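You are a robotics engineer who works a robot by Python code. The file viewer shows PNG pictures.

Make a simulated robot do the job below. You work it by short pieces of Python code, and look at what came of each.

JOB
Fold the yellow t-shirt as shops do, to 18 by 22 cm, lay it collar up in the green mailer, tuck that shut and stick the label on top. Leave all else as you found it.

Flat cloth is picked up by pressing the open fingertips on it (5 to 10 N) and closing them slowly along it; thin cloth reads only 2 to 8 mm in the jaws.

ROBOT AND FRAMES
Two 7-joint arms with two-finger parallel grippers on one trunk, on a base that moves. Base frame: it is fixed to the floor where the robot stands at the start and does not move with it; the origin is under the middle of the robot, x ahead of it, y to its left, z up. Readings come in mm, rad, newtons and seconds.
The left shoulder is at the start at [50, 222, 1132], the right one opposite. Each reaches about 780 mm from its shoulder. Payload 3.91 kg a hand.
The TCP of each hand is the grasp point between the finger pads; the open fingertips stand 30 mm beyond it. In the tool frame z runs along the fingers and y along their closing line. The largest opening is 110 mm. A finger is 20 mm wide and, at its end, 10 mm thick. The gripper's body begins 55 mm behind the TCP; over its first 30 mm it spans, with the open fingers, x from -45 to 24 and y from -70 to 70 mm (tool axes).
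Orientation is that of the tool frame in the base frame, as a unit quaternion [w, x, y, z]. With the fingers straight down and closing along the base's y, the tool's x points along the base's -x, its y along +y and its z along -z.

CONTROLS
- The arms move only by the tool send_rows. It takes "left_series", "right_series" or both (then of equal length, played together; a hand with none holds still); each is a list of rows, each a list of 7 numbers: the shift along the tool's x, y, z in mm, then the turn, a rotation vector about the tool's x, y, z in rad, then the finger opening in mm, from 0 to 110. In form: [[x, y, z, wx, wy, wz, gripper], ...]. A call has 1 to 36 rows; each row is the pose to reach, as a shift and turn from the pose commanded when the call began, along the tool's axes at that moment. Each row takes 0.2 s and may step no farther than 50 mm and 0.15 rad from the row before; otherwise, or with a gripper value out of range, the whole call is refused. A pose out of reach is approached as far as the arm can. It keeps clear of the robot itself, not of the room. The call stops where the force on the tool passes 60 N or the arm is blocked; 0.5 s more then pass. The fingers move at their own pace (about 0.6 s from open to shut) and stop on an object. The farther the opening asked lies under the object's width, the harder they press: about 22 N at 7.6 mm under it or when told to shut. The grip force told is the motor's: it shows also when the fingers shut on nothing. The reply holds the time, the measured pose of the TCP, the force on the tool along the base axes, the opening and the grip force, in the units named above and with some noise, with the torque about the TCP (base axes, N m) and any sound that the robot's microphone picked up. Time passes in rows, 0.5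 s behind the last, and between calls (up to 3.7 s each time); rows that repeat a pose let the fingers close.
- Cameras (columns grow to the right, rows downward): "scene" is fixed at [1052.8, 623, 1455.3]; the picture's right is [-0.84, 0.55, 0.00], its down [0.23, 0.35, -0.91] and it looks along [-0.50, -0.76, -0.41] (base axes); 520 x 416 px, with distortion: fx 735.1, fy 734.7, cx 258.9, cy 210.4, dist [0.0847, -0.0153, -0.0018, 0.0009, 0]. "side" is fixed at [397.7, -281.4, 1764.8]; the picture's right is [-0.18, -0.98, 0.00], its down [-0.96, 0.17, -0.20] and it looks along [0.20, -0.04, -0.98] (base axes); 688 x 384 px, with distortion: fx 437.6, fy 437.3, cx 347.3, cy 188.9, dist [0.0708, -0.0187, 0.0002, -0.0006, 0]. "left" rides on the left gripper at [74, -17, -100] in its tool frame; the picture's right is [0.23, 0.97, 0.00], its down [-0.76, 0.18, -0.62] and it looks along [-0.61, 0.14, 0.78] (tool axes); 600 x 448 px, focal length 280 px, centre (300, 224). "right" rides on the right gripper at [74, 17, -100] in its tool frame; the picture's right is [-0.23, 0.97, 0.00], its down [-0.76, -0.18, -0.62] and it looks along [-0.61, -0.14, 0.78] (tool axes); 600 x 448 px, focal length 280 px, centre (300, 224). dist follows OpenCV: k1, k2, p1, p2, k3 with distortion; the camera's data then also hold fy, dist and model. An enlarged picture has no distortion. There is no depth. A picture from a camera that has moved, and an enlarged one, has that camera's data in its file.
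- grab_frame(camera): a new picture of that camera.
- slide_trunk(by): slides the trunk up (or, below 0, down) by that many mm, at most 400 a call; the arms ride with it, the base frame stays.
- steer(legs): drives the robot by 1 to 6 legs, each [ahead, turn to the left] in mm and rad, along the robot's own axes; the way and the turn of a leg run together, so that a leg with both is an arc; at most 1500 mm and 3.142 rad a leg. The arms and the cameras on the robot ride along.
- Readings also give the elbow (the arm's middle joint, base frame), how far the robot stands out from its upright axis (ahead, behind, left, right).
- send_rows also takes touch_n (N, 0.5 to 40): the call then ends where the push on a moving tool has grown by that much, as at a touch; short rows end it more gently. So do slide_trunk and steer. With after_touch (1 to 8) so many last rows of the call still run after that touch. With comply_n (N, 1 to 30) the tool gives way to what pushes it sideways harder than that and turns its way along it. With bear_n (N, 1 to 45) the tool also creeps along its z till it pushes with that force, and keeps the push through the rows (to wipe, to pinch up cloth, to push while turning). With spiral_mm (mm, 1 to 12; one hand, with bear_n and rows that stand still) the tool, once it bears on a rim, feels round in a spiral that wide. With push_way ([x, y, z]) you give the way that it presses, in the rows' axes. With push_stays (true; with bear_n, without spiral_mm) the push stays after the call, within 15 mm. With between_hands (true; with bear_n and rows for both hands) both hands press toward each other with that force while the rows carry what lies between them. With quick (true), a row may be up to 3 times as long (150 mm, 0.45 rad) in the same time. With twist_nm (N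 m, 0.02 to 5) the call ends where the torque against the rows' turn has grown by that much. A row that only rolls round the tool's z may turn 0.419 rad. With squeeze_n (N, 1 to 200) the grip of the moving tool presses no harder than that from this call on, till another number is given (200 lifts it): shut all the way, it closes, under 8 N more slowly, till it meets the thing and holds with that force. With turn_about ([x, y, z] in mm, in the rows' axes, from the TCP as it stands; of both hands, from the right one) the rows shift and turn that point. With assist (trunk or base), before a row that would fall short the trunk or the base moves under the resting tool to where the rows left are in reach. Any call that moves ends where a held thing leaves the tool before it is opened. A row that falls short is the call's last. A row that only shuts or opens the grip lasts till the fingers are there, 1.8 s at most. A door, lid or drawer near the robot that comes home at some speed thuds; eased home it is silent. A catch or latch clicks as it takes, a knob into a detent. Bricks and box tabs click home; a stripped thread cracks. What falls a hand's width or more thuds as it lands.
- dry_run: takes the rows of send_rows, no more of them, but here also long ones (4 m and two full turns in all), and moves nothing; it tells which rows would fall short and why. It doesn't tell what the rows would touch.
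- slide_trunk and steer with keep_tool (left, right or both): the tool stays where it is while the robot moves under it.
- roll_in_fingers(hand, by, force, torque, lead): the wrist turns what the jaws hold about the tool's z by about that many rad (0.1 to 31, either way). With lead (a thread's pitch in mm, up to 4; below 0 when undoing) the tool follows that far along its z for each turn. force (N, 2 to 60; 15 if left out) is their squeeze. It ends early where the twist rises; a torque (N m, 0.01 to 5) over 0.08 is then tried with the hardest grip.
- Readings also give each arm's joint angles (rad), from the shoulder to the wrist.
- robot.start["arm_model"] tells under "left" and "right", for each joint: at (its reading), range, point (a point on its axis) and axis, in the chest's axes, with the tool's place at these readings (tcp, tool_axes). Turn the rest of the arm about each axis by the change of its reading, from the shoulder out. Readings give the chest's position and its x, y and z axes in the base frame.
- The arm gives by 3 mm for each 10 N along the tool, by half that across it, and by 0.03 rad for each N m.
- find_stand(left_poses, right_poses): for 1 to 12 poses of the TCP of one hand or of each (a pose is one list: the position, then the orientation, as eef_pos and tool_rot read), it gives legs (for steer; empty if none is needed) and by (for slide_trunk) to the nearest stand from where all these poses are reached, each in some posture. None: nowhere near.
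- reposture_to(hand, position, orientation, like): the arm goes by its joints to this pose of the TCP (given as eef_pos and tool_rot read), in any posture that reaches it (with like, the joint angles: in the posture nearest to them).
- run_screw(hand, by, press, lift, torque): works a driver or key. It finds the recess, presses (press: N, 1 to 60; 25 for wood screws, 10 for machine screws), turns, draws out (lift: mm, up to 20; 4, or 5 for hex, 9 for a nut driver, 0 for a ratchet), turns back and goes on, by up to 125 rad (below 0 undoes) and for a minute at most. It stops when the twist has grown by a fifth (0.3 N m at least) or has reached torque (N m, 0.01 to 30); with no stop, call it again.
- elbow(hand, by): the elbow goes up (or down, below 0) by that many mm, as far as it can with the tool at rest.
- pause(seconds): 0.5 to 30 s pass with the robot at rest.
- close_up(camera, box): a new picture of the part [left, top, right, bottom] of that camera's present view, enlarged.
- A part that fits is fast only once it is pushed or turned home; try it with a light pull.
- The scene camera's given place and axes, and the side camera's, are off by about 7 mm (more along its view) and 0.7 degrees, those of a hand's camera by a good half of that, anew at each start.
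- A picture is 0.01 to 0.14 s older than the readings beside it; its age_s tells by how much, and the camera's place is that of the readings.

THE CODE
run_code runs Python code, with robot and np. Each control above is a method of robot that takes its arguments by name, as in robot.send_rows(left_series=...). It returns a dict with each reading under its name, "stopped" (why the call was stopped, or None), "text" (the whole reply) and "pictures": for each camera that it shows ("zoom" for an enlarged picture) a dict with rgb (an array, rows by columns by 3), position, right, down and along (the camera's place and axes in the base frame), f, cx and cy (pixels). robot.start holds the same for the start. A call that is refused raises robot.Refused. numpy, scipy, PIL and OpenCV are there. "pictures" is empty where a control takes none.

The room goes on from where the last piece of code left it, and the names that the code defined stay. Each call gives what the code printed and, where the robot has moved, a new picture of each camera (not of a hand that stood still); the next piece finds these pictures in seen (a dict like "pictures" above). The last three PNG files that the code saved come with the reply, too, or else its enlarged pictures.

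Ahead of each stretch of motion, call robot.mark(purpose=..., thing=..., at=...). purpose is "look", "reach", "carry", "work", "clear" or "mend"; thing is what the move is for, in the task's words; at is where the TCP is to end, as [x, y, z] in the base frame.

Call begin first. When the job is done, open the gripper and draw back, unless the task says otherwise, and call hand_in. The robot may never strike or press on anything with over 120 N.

Request:
begin()

```text
The code runs in /workdir/runs/start0.
clock: 0.0
left_eef_pos: [403.6, -6.3, 970.1]
left_tool_rot: [0.0, -0.001, 1.0, 0.0]
left_wrist_force: [0.0, 0.0, 0.0]
left_moment: [0.0, 0.0, 0.0]
left_grip_width: 109.9
left_grip_force: 0.2
left_joint angles: [1.918, 0.206, -1.88, 1.674, -1.246, 1.314, -1.768]
left_elbow: [330.0, 265.0, 1227.0]
right_eef_pos: [320.8, -338.2, 948.0]
right_tool_rot: [0.0, -0.003, 1.0, -0.002]
right_wrist_force: [0.0, 0.0, 0.0]
right_moment: [0.0, 0.0, 0.0]
right_grip_width: 109.9
right_grip_force: 0.0
right_joint angles: [-0.288, 2.44, -0.134, 2.227, 2.124, -0.745, 0.476]
right_elbow: [133.0, -416.0, 1343.0]
trunk travel left (down, up): [-374.0, 108.0]
robot x, y, heading: [-0.4, -0.1, 0.002]
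stands out: [450.0, 290.0, 320.0, 490.0]
chest position: [0.0, 0.0, 1132.2]
chest axes: [[1.0, 0.0, 0.0], [0.0, 1.0, 0.0], [0.0, 0.0, 1.0]]
at 0 s; pictures: scene, right, left, side
```

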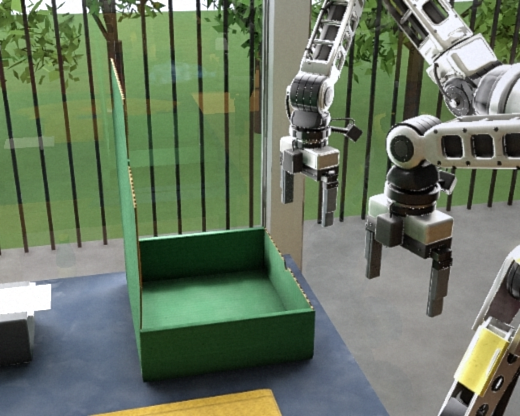

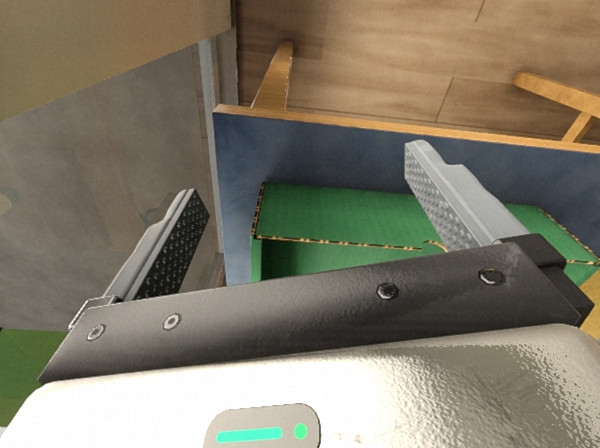

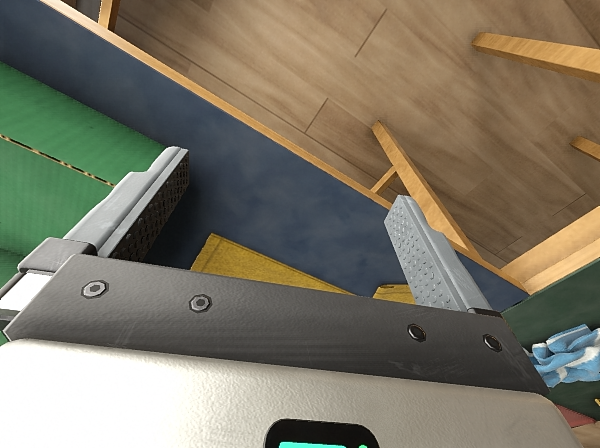

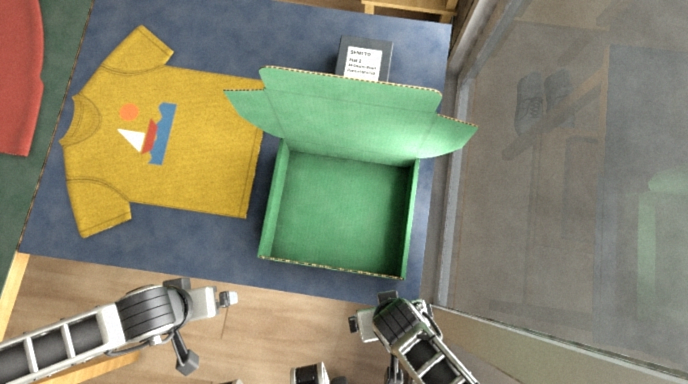

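```python
import numpy as np, cv2, json
from PIL import Image
print(robot.start.keys())
for k,v in robot.start['pictures'].items():
    print(k, {kk:(vv if kk!='rgb' else vv.shape) for kk,vv in v.items()})
print(robot.start['arm_model'])
def save(p,name):
    Image.fromarray(p['rgb'] if isinstance(p,dict) else p).save(name)
z1=robot.close_up(camera='side',box=[40,10,290,250])['pictures']['zoom']; save(z1,'z1.png')
z2=robot.close_up(camera='side',box=[210,20,490,300])['pictures']['zoom']; save(z2,'z2.png')
z3=robot.close_up(camera='scene',box=[0,30,400,416])['pictures']['zoom']; save(z3,'z3.png')
for z in (z1,z2,z3): print({kk:(vv if kk!='rgb' else vv.shape) for kk,vv in z.items()})
```

```text
dict_keys(['stopped', 'text', 'clock', 'left_eef_pos', 'left_tool_rot', 'left_wrist_force', 'left_moment', 'left_grip_width', 'left_grip_force', 'left_joint angles', 'left_elbow', 'right_eef_pos', 'right_tool_rot', 'right_wrist_force', 'right_moment', 'right_grip_width', 'right_grip_force', 'right_joint angles', 'right_elbow', 'trunk travel left (down, up)', 'robot x, y, heading', 'stands out', 'chest position', 'chest axes', 'pictures', 'arm_model'])
scene {'position': array([1052.8,  623. , 1455.3]), 'right': array([-0.8376,  0.5462,  0.    ]), 'down': array([ 0.2266,  0.3475, -0.9099]), 'along': array([-0.497 , -0.7621, -0.4149]), 'f': 735.1, 'cx': 258.9, 'cy': 210.4, 'fy': 734.7, 'dist': array([ 0.0847, -0.0153, -0.0018,  0.0009,  0.    ]), 'model': 'radial', 'age_s': 0.074, 'rgb': (416, 520, 3)}
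right {'position': array([ 247.6, -321.2, 1049.3]), 'right': array([ 0.224 ,  0.9746, -0.0029]), 'down': array([ 0.7623, -0.1733,  0.6237]), 'along': array([ 0.6073, -0.142 , -0.7816]), 'f': 279.5, 'cx': 300.0, 'cy': 224.0, 'age_s': 0.045, 'rgb': (448, 600, 3)}
left {'position': array([ 330. ,  -23.4, 1070.8]), 'right': array([-2.259e-01,  9.741e-01, -6.000e-04]), 'down': array([0.7613, 0.1769, 0.6238]), 'along': array([ 0.6078,  0.1405, -0.7816]), 'f': 279.5, 'cx': 300.0, 'cy': 224.0, 'age_s': 0.028, 'rgb': (448, 600, 3)}
side {'position': array([ 397.7, -281.4, 1764.8]), 'right': array([-0.1757, -0.9844,  0.    ]), 'down': array([-0.9642,  0.1721, -0.202 ]), 'along': array([ 0.1988, -0.0355, -0.9794]), 'f': 437.6, 'cx': 347.3, 'cy': 188.9, 'fy': 437.3, 'dist': array([ 0.0708, -0.0187,  0.0002, -0.0006,  0.    ]), 'model': 'radial', 'age_s': 0.039, 'rgb': (384, 688, 3)}
{'left': {'at': [1.91794, 0.20682, -1.88042, 1.67412, -1.24634, 1.31493, -1.76854], 'range': [[-1.15192, 2.96706], [-0.40143, 2.56563], [-2.56563, 2.56563], [0.03491, 2.51327], [-2.86234, 2.86234], [-2.00713, 2.00713], [-3.00197, 3.00197]], 'point': [[50.0, 157.8, 0.0], [50.0, 222.2, 0.0], [132.2, 240.6, 29.7], [329.6, 264.7, 94.7], [366.1, 179.4, 77.5], [403.6, -6.3, 27.9], [403.6, -6.3, -27.1]], 'axis': [[0.0, -1.0, 0.0], [-0.3402, 0.0, 0.9404], [-0.9203, -0.2053, -0.3329], [0.2652, 0.2982, -0.9169], [-0.191, 0.9484, 0.2531], [0.9803, 0.1974, 0.0001], [-0.0001, -0.0001, 1.0]], 'slides': [False, False, False, False, False, False, False], 'tcp': [403.6, -6.3, -162.1], 'tool_axes': [[-1.0, -0.001, -0.0001], [-0.001, 1.0, 0.0001], [0.0001, 0.0001, -1.0]]}, 'right': {'at': [-0.28868, 2.4398, -0.13404, 2.22704, 2.12389, -0.74595, 0.47682], 'range': [[-1.15192, 2.96706], [-0.40143, 2.56563], [-2.56563, 2.56563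], [0.03491, 2.51327], [-2.86234, 2.86234], [-2.00713, 2.00713], [-3.00197, 3.00197]], 'point': [[50.0, -157.8, 0.0], [50.0, -222.2, 0.0], [69.4, -279.9, 65.4], [133.2, -416.4, 210.6], [203.3, -399.0, 149.9], [320.9, -337.7, 5.8], [320.9, -337.9, -49.2]], 'axis': [[0.0, -1.0, 0.0], [-0.9586, 0.0, 0.2846], [0.2174, -0.6455, 0.7321], [0.3102, 0.7569, 0.5752], [0.6006, 0.313, -0.7357], [0.464, -0.8858, 0.002], [-0.0007, -0.0026, -1.0]], 'slides': [False, False, False, False, False, False, False], 'tcp': [320.8, -338.2, -184.2], 'tool_axes': [[-1.0, -0.0057, 0.0007], [-0.0057, 1.0, -0.0026], [-0.0007, -0.0026, -1.0]]}}
{'position': array([ 397.7, -281.4, 1764.8]), 'right': array([-0.1757, -0.9844,  0.    ]), 'down': array([-0.9642,  0.1721, -0.202 ]), 'along': array([ 0.1988, -0.0355, -0.9794]), 'f': 703.2, 'cx': 559.1, 'cy': 284.2, 'age_s': 0.039, 'rgb': (382, 688, 3)}
{'position': array([ 397.7, -281.4, 1764.8]), 'right': array([-0.1757, -0.9844,  0.    ]), 'down': array([-0.9642,  0.1721, -0.202 ]), 'along': array([ 0.1988, -0.0355, -0.9794]), 'f': 601.6, 'cx': 340.2, 'cy': 229.9, 'age_s': 0.039, 'rgb': (382, 688, 3)}
{'position': array([1052.8,  623. , 1455.3]), 'right': array([-0.8376,  0.5462,  0.    ]), 'down': array([ 0.2266,  0.3475, -0.9099]), 'along': array([-0.497 , -0.7621, -0.4149]), 'f': 799.0, 'cx': 282.9, 'cy': 194.8, 'age_s': 0.074, 'rgb': (417, 520, 3)}
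at 0 s; pictures: z1.png, z2.png, z3.png
```

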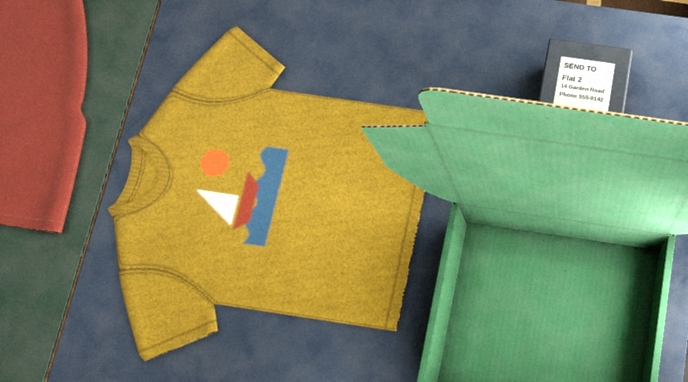

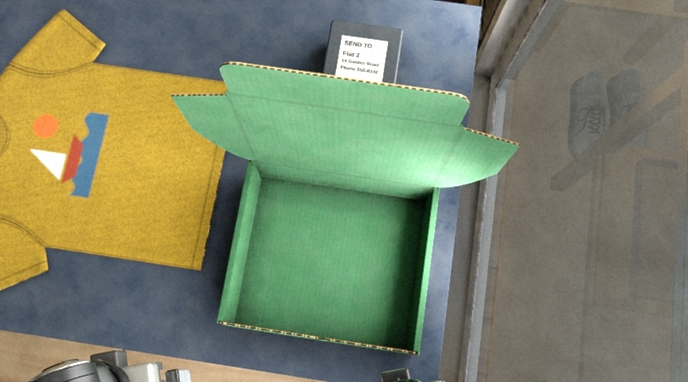

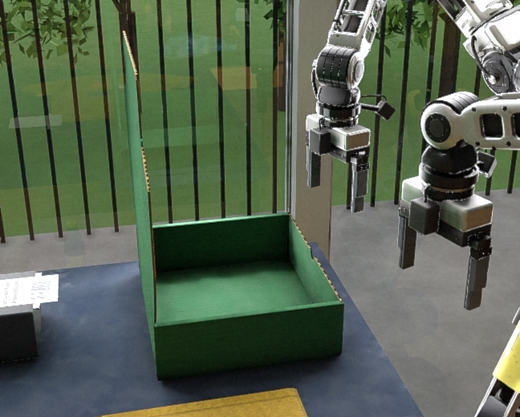

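```python
def up(p,s=2):
    a=p['rgb'] if isinstance(p,dict) else p
    return cv2.resize(a,None,fx=s,fy=s,interpolation=cv2.INTER_CUBIC)
def zoom(cam,box,name,s=1.5):
    z=robot.close_up(camera=cam,box=box)['pictures']['zoom']; save(up(z,s),name); return z
za=zoom('side',[215,50,490,200],'za.png',2)
zb=zoom('side',[250,130,450,290],'zb.png',2)
zc=zoom('scene',[90,40,260,230],'zc.png',2)
```

```text
at 0 s; pictures: za.png, zb.png, zc.png
```

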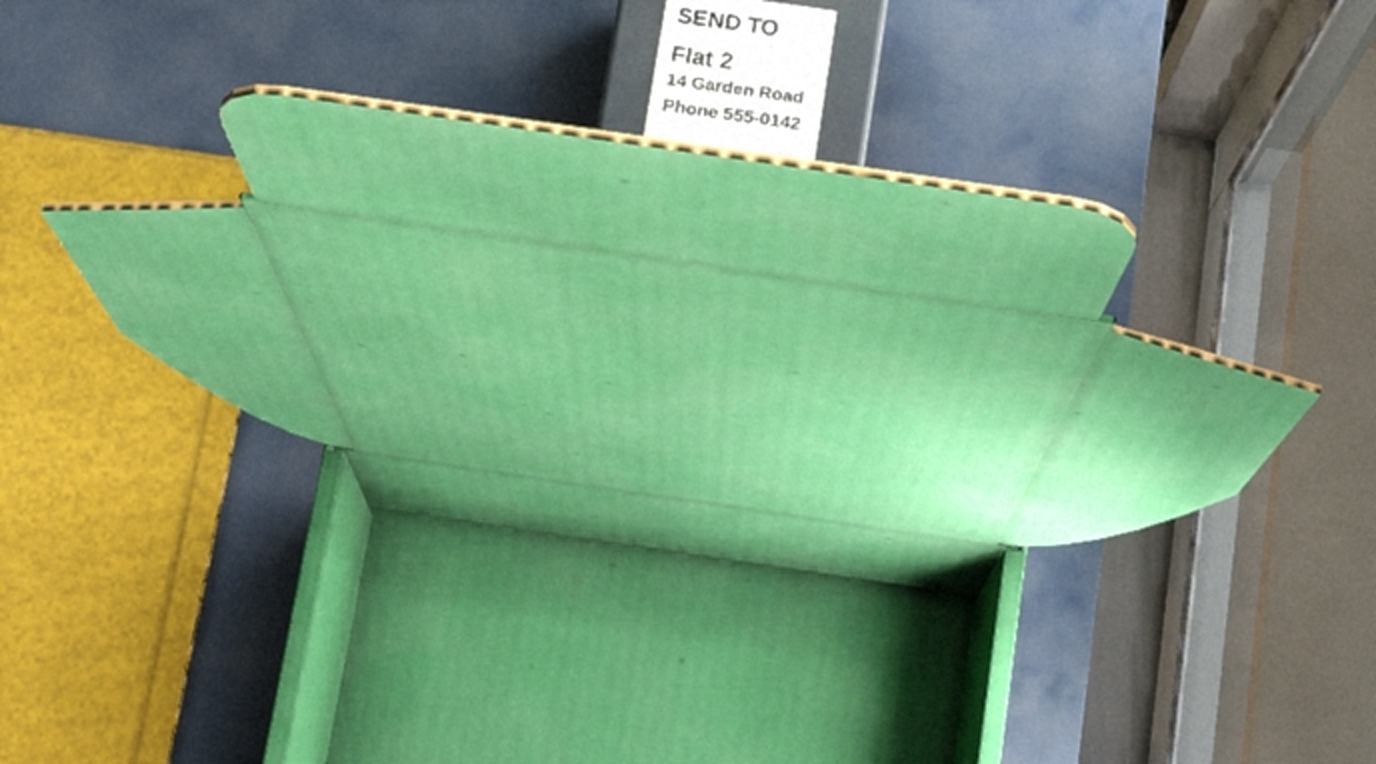

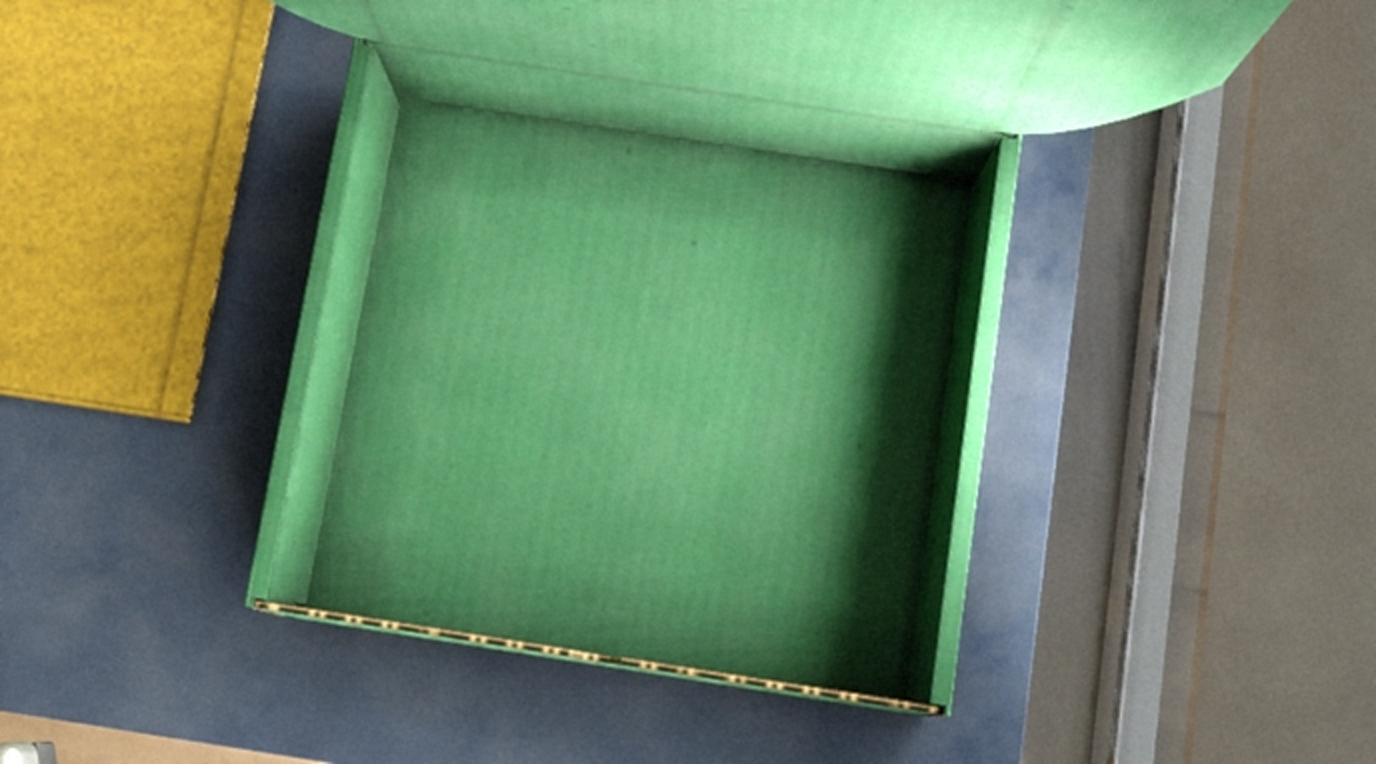

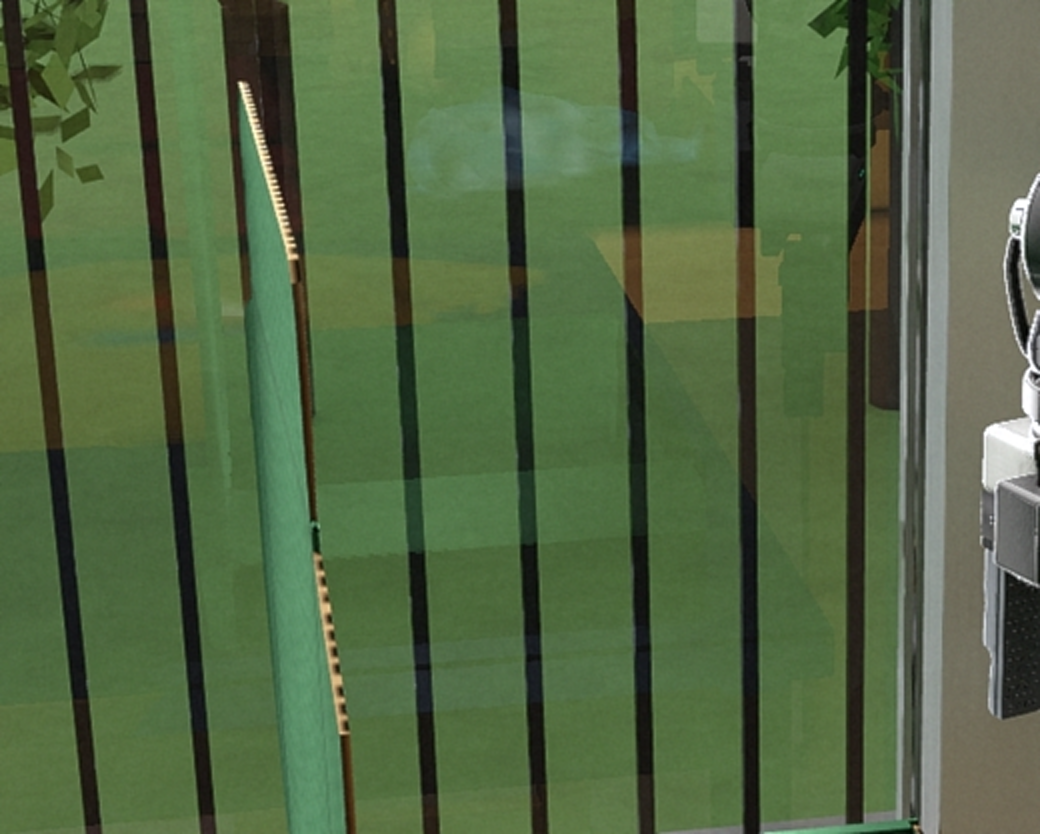

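```python
zd=zoom('scene',[120,210,340,390],'zd.png',2)
ze=zoom('scene',[0,265,110,385],'ze.png',2)
zf=zoom('side',[310,25,420,90],'zf.png',1.5)
```

```text
at 0 s; pictures: zd.png, ze.png, zf.png
```

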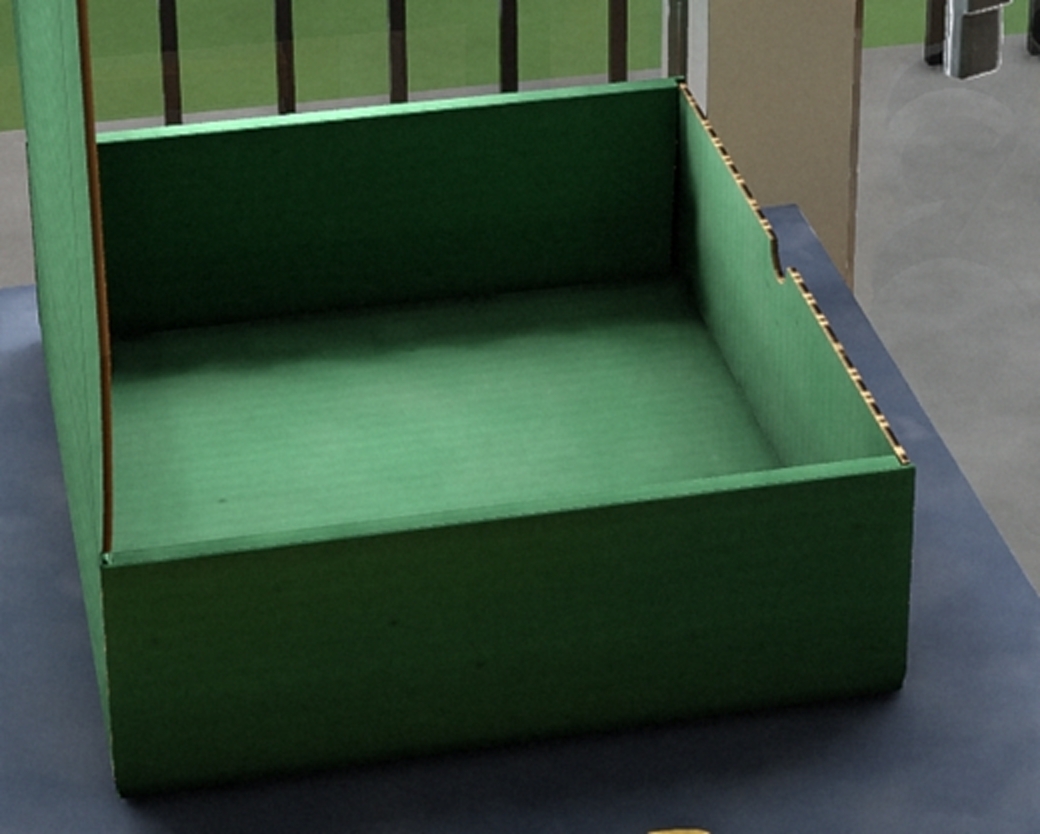

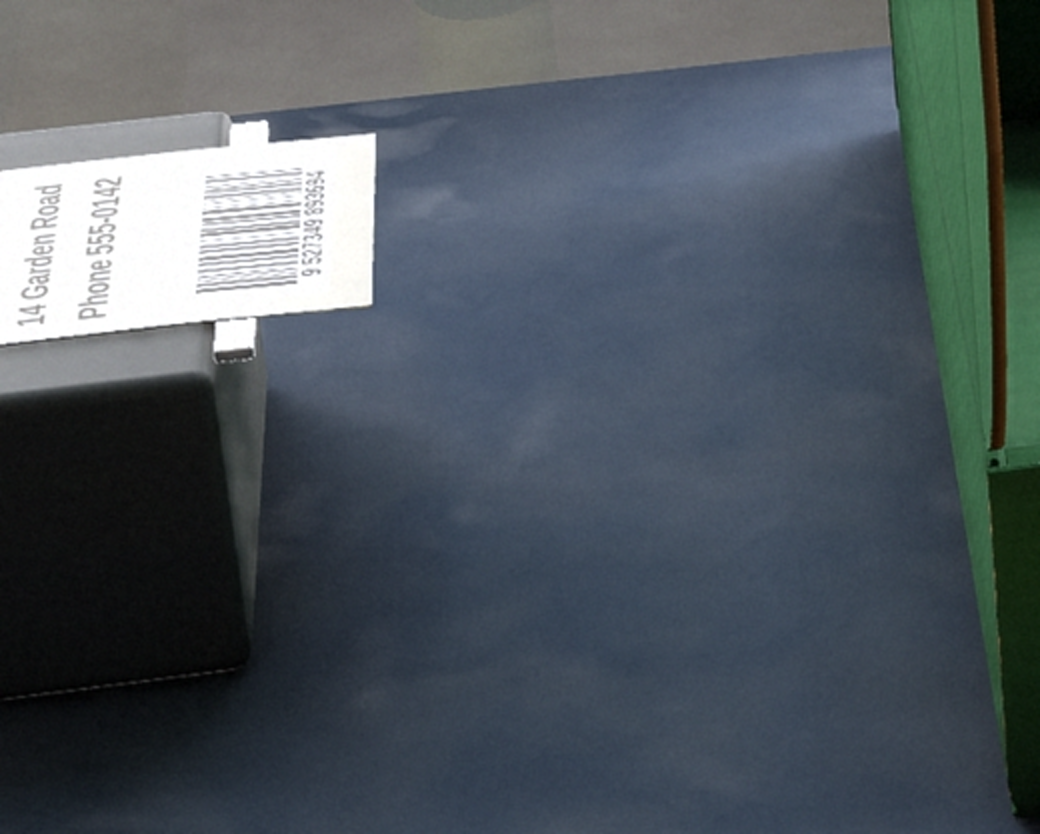

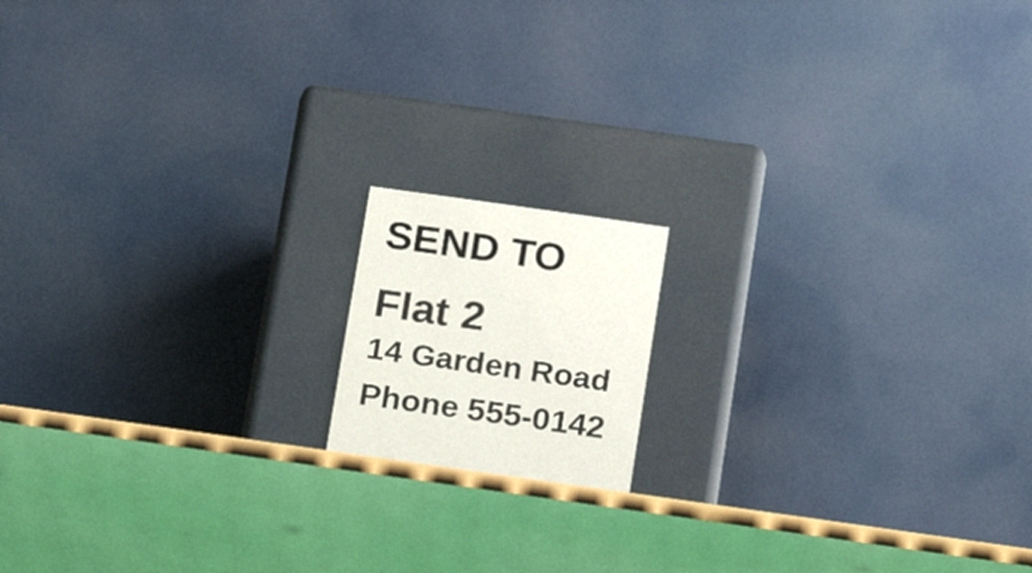

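```python
def ray(p,u,v,s=1):
    # pixel coords in picture upscaled by s
    u=(u+0.5)/s-0.5; v=(v+0.5)/s-0.5
    if 'dist' in p and p.get('dist') is not None:
        K=np.array([[p['f'],0,p['cx']],[0,p.get('fy',p['f']),p['cy']],[0,0,1]])
        x,y=cv2.undistortPoints(np.array([[[u,v]]],float),K,np.array(p['dist']))[0,0]
    else:
        x=(u-p['cx'])/p['f']; y=(v-p['cy'])/p.get('fy',p['f'])
    d=x*p['right']+y*p['down']+p['along']
    return np.array(p['position'],float), d/np.linalg.norm(d)
def onz(p,u,v,z,s=1):
    o,d=ray(p,u,v,s); return o+d*(z-o[2])/d[2]
def tri(*rays):
    A=np.zeros((3,3));b=np.zeros(3)
    for o,d in rays:
        M=np.eye(3)-np.outer(d,d);A+=M;b+=M@o
    X=np.linalg.solve(A,b)
    return X.round(1),[round(float(np.linalg.norm(np.cross(X-o,d))),1) for o,d in rays]
def proj(p,X,s=1):
    X=np.atleast_2d(np.array(X,float))-p['position']
    c=np.stack([X@p['right'],X@p['down'],X@p['along']],1)
    if 'dist' in p and p.get('dist') is not None:
        K=np.array([[p['f'],0,p['cx']],[0,p.get('fy',p['f']),p['cy']],[0,0,1]])
        uv=cv2.projectPoints(c,np.zeros(3),np.zeros(3),K,np.array(p['dist']))[0][:,0]
    else:
        uv=np.stack([p['cx']+p['f']*c[:,0]/c[:,2],p['cy']+p.get('fy',p['f'])*c[:,1]/c[:,2]],1)
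    return (uv+0.5)*s-0.5
np.set_printoptions(suppress=True,precision=1,linewidth=160)
print('box front-left top',tri(ray(zb,247,605,2),ray(zd,915,466,2)))
print('box front-right top',tri(ray(zb,951,715,2),ray(zd,685,77,2)))
print('box back-left top',tri(ray(zb,355,38,2),ray(zd,103,566,2)))
print('inner floor front-right',tri(ray(zb,915,695,2),ray(zd,680,275,2)))
print('left wing top outer',tri(ray(za,43,209,2),ray(zc,345,733,2)))
print('left wing top inner',tri(ray(za,243,203,2),ray(zc,318,555,2)))
print('tuck top left',tri(ray(za,255,88,2),ray(zc,293,258,2)))
print('tuck top right',tri(ray(za,1100,203,2),ray(zc,243,84,2)))
S0=robot.start['pictures']
print('shirt hem near corner',tri(ray(zb,190,421,2),ray(S0['scene'],272,389)))
print('shirt hem near corner',tri(ray(zb,190,421,2),ray(S0['left'],212,234)))
print('box front-right top',tri(ray(zb,951,715,2),ray(S0['right'],252,236)))
print('table corner',tri(ray(S0['right'],214,111),ray(zd,797,205,2)))
```

```text
box front-left top (array([ 474.4, -111. ,  868.3]), [0.3, 0.3])
box front-right top (array([ 376. , -394.7,  865.5]), [1.3, 1.3])
box back-left top (array([ 715.8, -193.9,  871.7]), [2.5, 2.5])
inner floor front-right (array([ 384. , -389.6,  780.8]), [3.4, 3.4])
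left wing top outer (array([ 734.1, -135.8, 1090.2]), [1.4, 1.4])
left wing top inner (array([ 711.1, -203.3, 1116. ]), [0.4, 0.4])
tuck top left (array([ 704.3, -221.3, 1199.2]), [0.3, 0.3])
tuck top right (array([ 628. , -444.4, 1197.4]), [2.0, 2.0])
shirt hem near corner (array([571.1, -80.7, 786.1]), [0.4, 0.4])
shirt hem near corner (array([568.6, -81.6, 811. ]), [4.4, 4.4])
box front-right top (array([ 377.9, -391.5,  885.4]), [1.5, 1.5])
table corner (array([ 305.9, -416.1,  779.6]), [2.6, 2.6])
at 0 s; pictures: none, as the robot has not moved
```

```python
def ortho(p,z,x0,x1,y0,y1,res=1.0,grid=50,lab=True):
    # image: up = +x, left = +y
    xs=np.arange(x1,x0,-res); ys=np.arange(y1,y0,-res)
    X,Y=np.meshgrid(xs,ys,indexing='ij')
    P=np.stack([X.ravel(),Y.ravel(),np.full(X.size,z)],1)
    uv=proj(p,P).reshape(len(xs),len(ys),2).astype(np.float32)
    im=cv2.remap(p['rgb'],uv[...,0],uv[...,1],cv2.INTER_CUBIC)
    im=np.ascontiguousarray(im)
    if grid:
        ov=im.copy()
        for x in np.arange(np.ceil(x0/grid)*grid,x1,grid):
            r=int(round((x1-x)/res)); cv2.line(ov,(0,r),(im.shape[1],r),(255,255,255),1); cv2.putText(im,str(int(x)),(2,r-2),0,0.4,(255,255,255),1);cv2.putText(ov,str(int(x)),(2,r-2),0,0.4,(255,255,255),1)
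        for y in np.arange(np.ceil(y0/grid)*grid,y1,grid):
            c=int(round((y1-y)/res)); cv2.line(ov,(c,0),(c,im.shape[0]),(255,255,255),1); cv2.putText(im,str(int(y)),(c+2,12),0,0.4,(255,255,255),1);cv2.putText(ov,str(int(y)),(c+2,12),0,0.4,(255,255,255),1)
        im=cv2.addWeighted(im,0.7,ov,0.3,0)
    return im
save(ortho(S0['side'],785,250,1200,-700,550,1.0),'o1.png')
zs=robot.close_up(camera='side',box=[45,15,285,245])['pictures']['zoom']
save(ortho(zs,785,500,1150,-250,400,0.6),'o2.png')
```

```text
at 0 s; pictures: o1.png, o2.png
```

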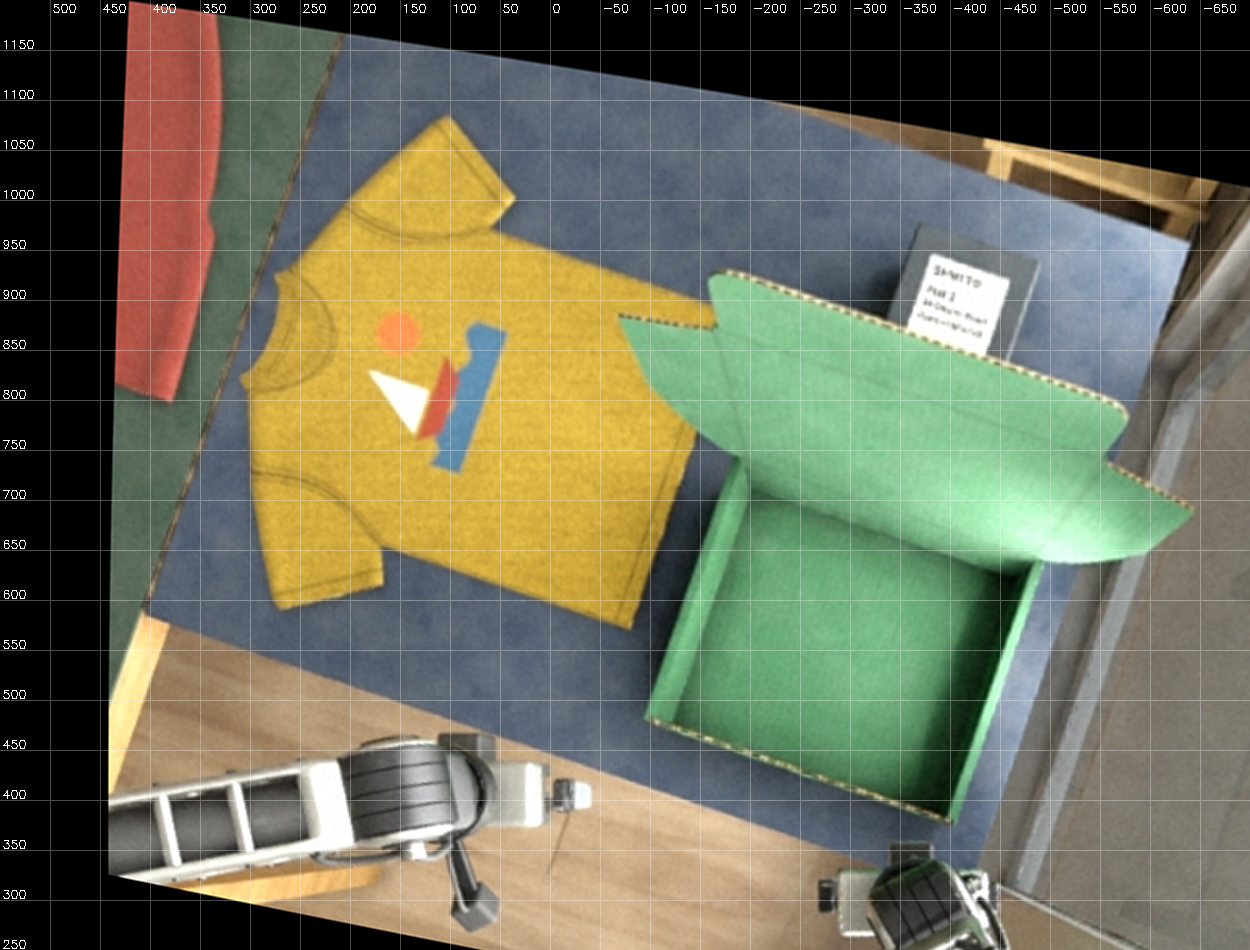

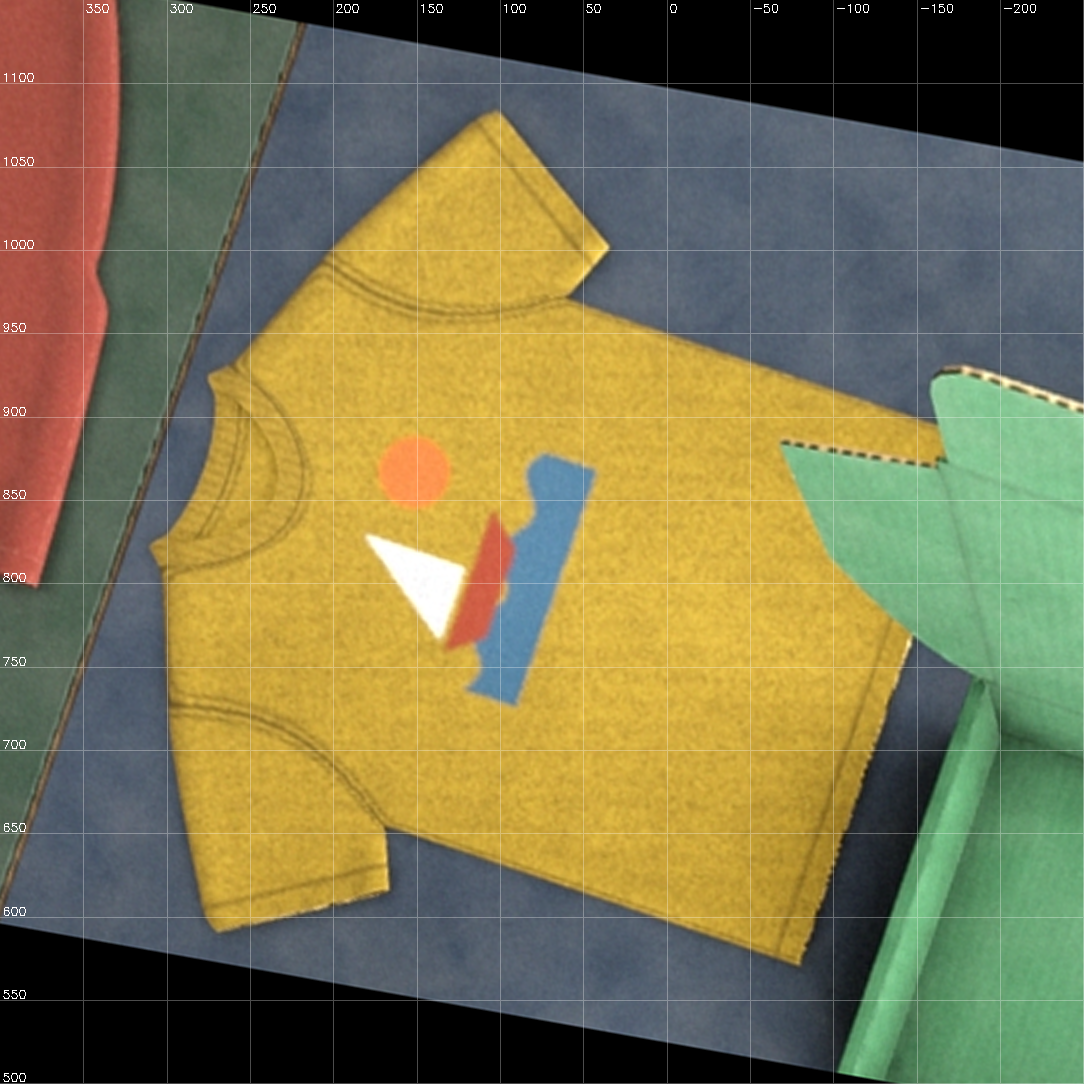

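```python
zg=zoom('side',[45,80,145,160],'zg.png',1.6)
zh=zoom('scene',[340,130,520,416],'zh.png',2)
zi=zoom('scene',[180,370,300,416],'zi.png',2)
```

```text
at 0 s; pictures: zg.png, zh.png, zi.png
```

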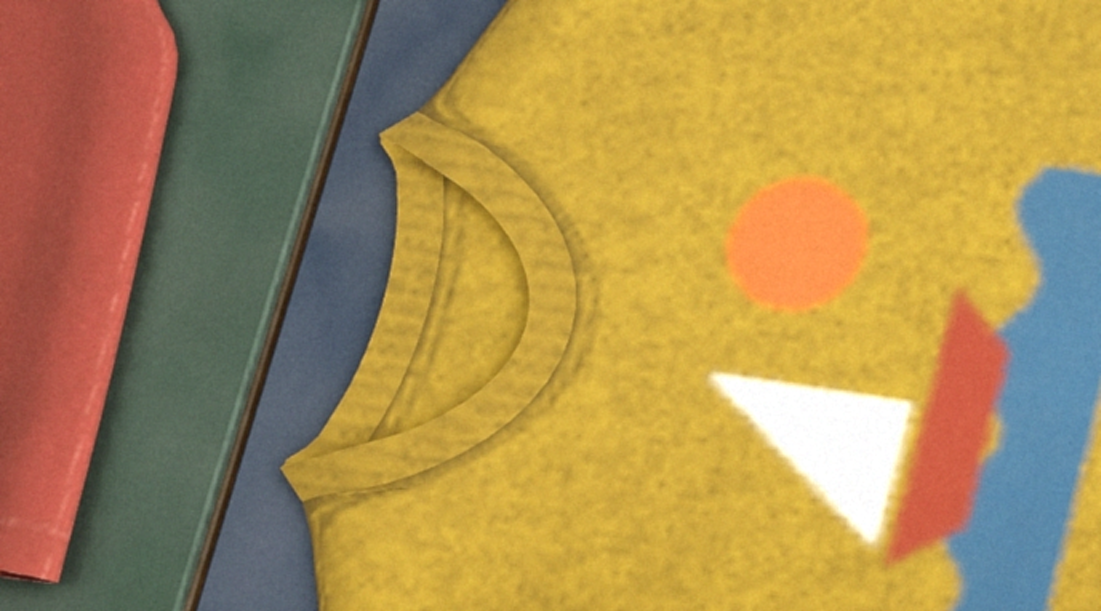

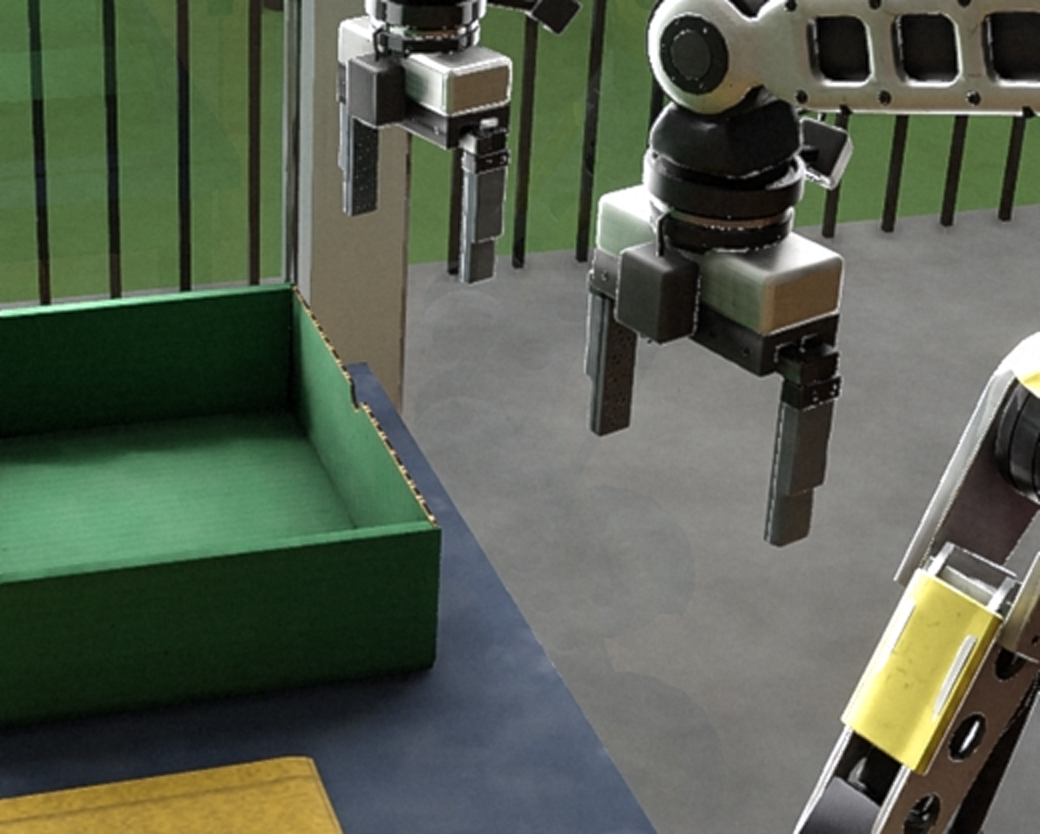

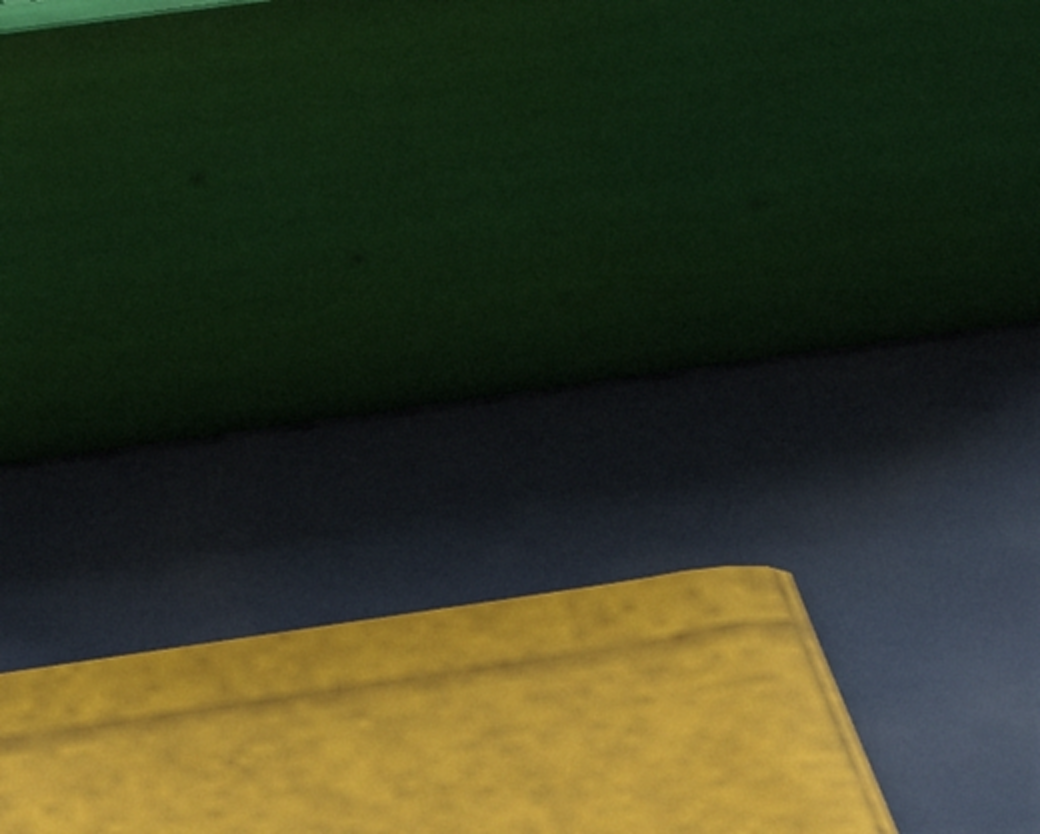

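```python
from scipy.spatial.transform import Rotation as Rot
def q2R(q): return Rot.from_quat([q[1],q[2],q[3],q[0]]).as_matrix()
def R2q(R):
    q=Rot.from_matrix(R).as_quat(); return [q[3],q[0],q[1],q[2]]
st=robot.start
def tipcorners(r,h):
    p=np.array(r[h+'_eef_pos']);R=q2R(r[h+'_tool_rot']);w=r[h+'_grip_width']/2
    out={}
    for sy in (1,-1):
        for sx in (1,-1):
            for o in (0,10):
                out[(sy,sx,o)]=p+R@np.array([sx*10,sy*(w+o),30])
    return out
zj=robot.close_up(camera='scene',box=[350,230,470,326])['pictures']['zoom']
zk=robot.close_up(camera='scene',box=[265,165,355,237])['pictures']['zoom']
zl=robot.close_up(camera='side',box=[160,260,280,330])['pictures']['zoom']
for z,n in ((zj,'zj'),(zk,'zk'),(zl,'zl')):
    im=up(z,2).copy()
    for h in ('left','right'):
        for k,X in tipcorners(st,h).items():
            uv=proj(z,X,2)[0]
            if 0<uv[0]<im.shape[1] and 0<uv[1]<im.shape[0]:
                cv2.circle(im,tuple(int(round(a)) for a in uv),2,(255,0,0),-1); print(n,h,k,uv)
    save(im,n+'.png')
```

```text
zj left (1, 1, 0) [772.1 613. ]
zj left (1, 1, 10) [820.5 642. ]
zj left (1, -1, 0) [677.6 651.1]
zj left (1, -1, 10) [725.7 680.7]
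zj left (-1, 1, 0) [286.5 321.5]
zj left (-1, 1, 10) [246.1 297.2]
zj left (-1, -1, 0) [194.9 353.8]
zj left (-1, -1, 10) [154.8 329.1]
zk right (1, 1, 0) [769.8 565.6]
zk right (1, 1, 10) [811.6 589.2]
zk right (1, -1, 0) [664.9 596.5]
zk right (1, -1, 10) [706.4 620.4]
zk right (-1, 1, 0) [341.3 323.8]
zk right (-1, 1, 10) [304.9 303.2]
zk right (-1, -1, 0) [239.6 351. ]
zk right (-1, -1, 10) [203.5 330.1]
zl left (1, 1, 0) [110.5 603.1]
zl left (1, 1, 10) [ 50.3 614.2]
zl left (1, -1, 0) [ 98.9 480.6]
zl left (1, -1, 10) [ 39.  491.6]
zl left (-1, 1, 0) [769.2 481.5]
zl left (-1, 1, 10) [828.8 470.5]
zl left (-1, -1, 0) [754.4 360.2]
zl left (-1, -1, 10) [813.7 349.3]
at 0 s; pictures: zj.png, zk.png, zl.png
```

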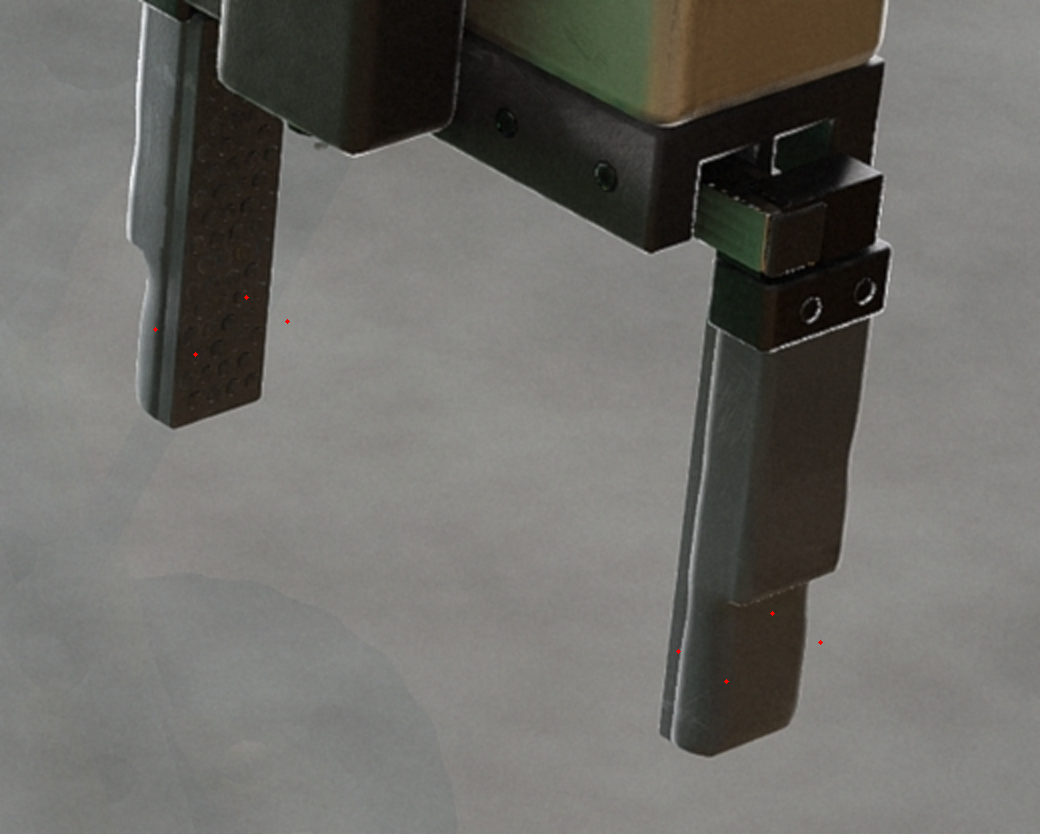

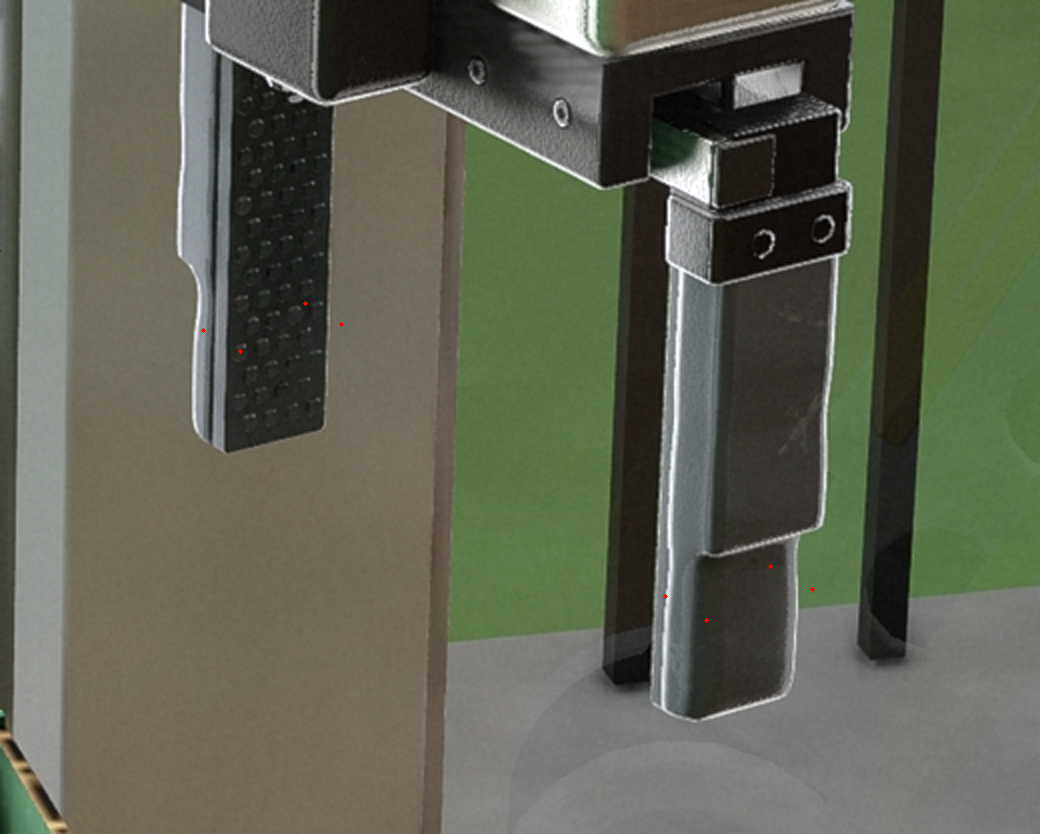

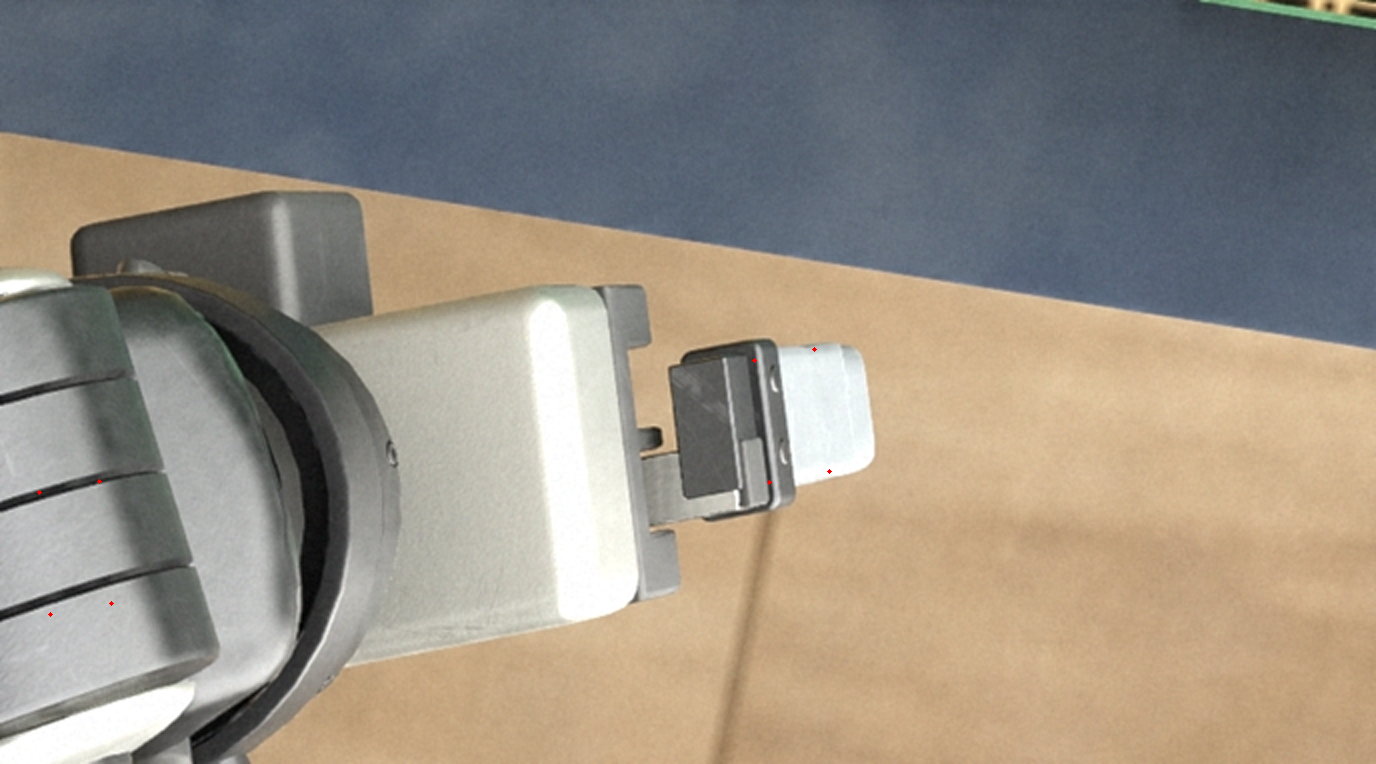

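```python
zm=zoom('right',[160,90,400,270],'zm.png',2)
zn=zoom('right',[380,120,600,285],'zn.png',2)
zo=zoom('left',[130,130,430,330],'zo.png',2)
```

```text
at 0 s; pictures: zm.png, zn.png, zo.png
```

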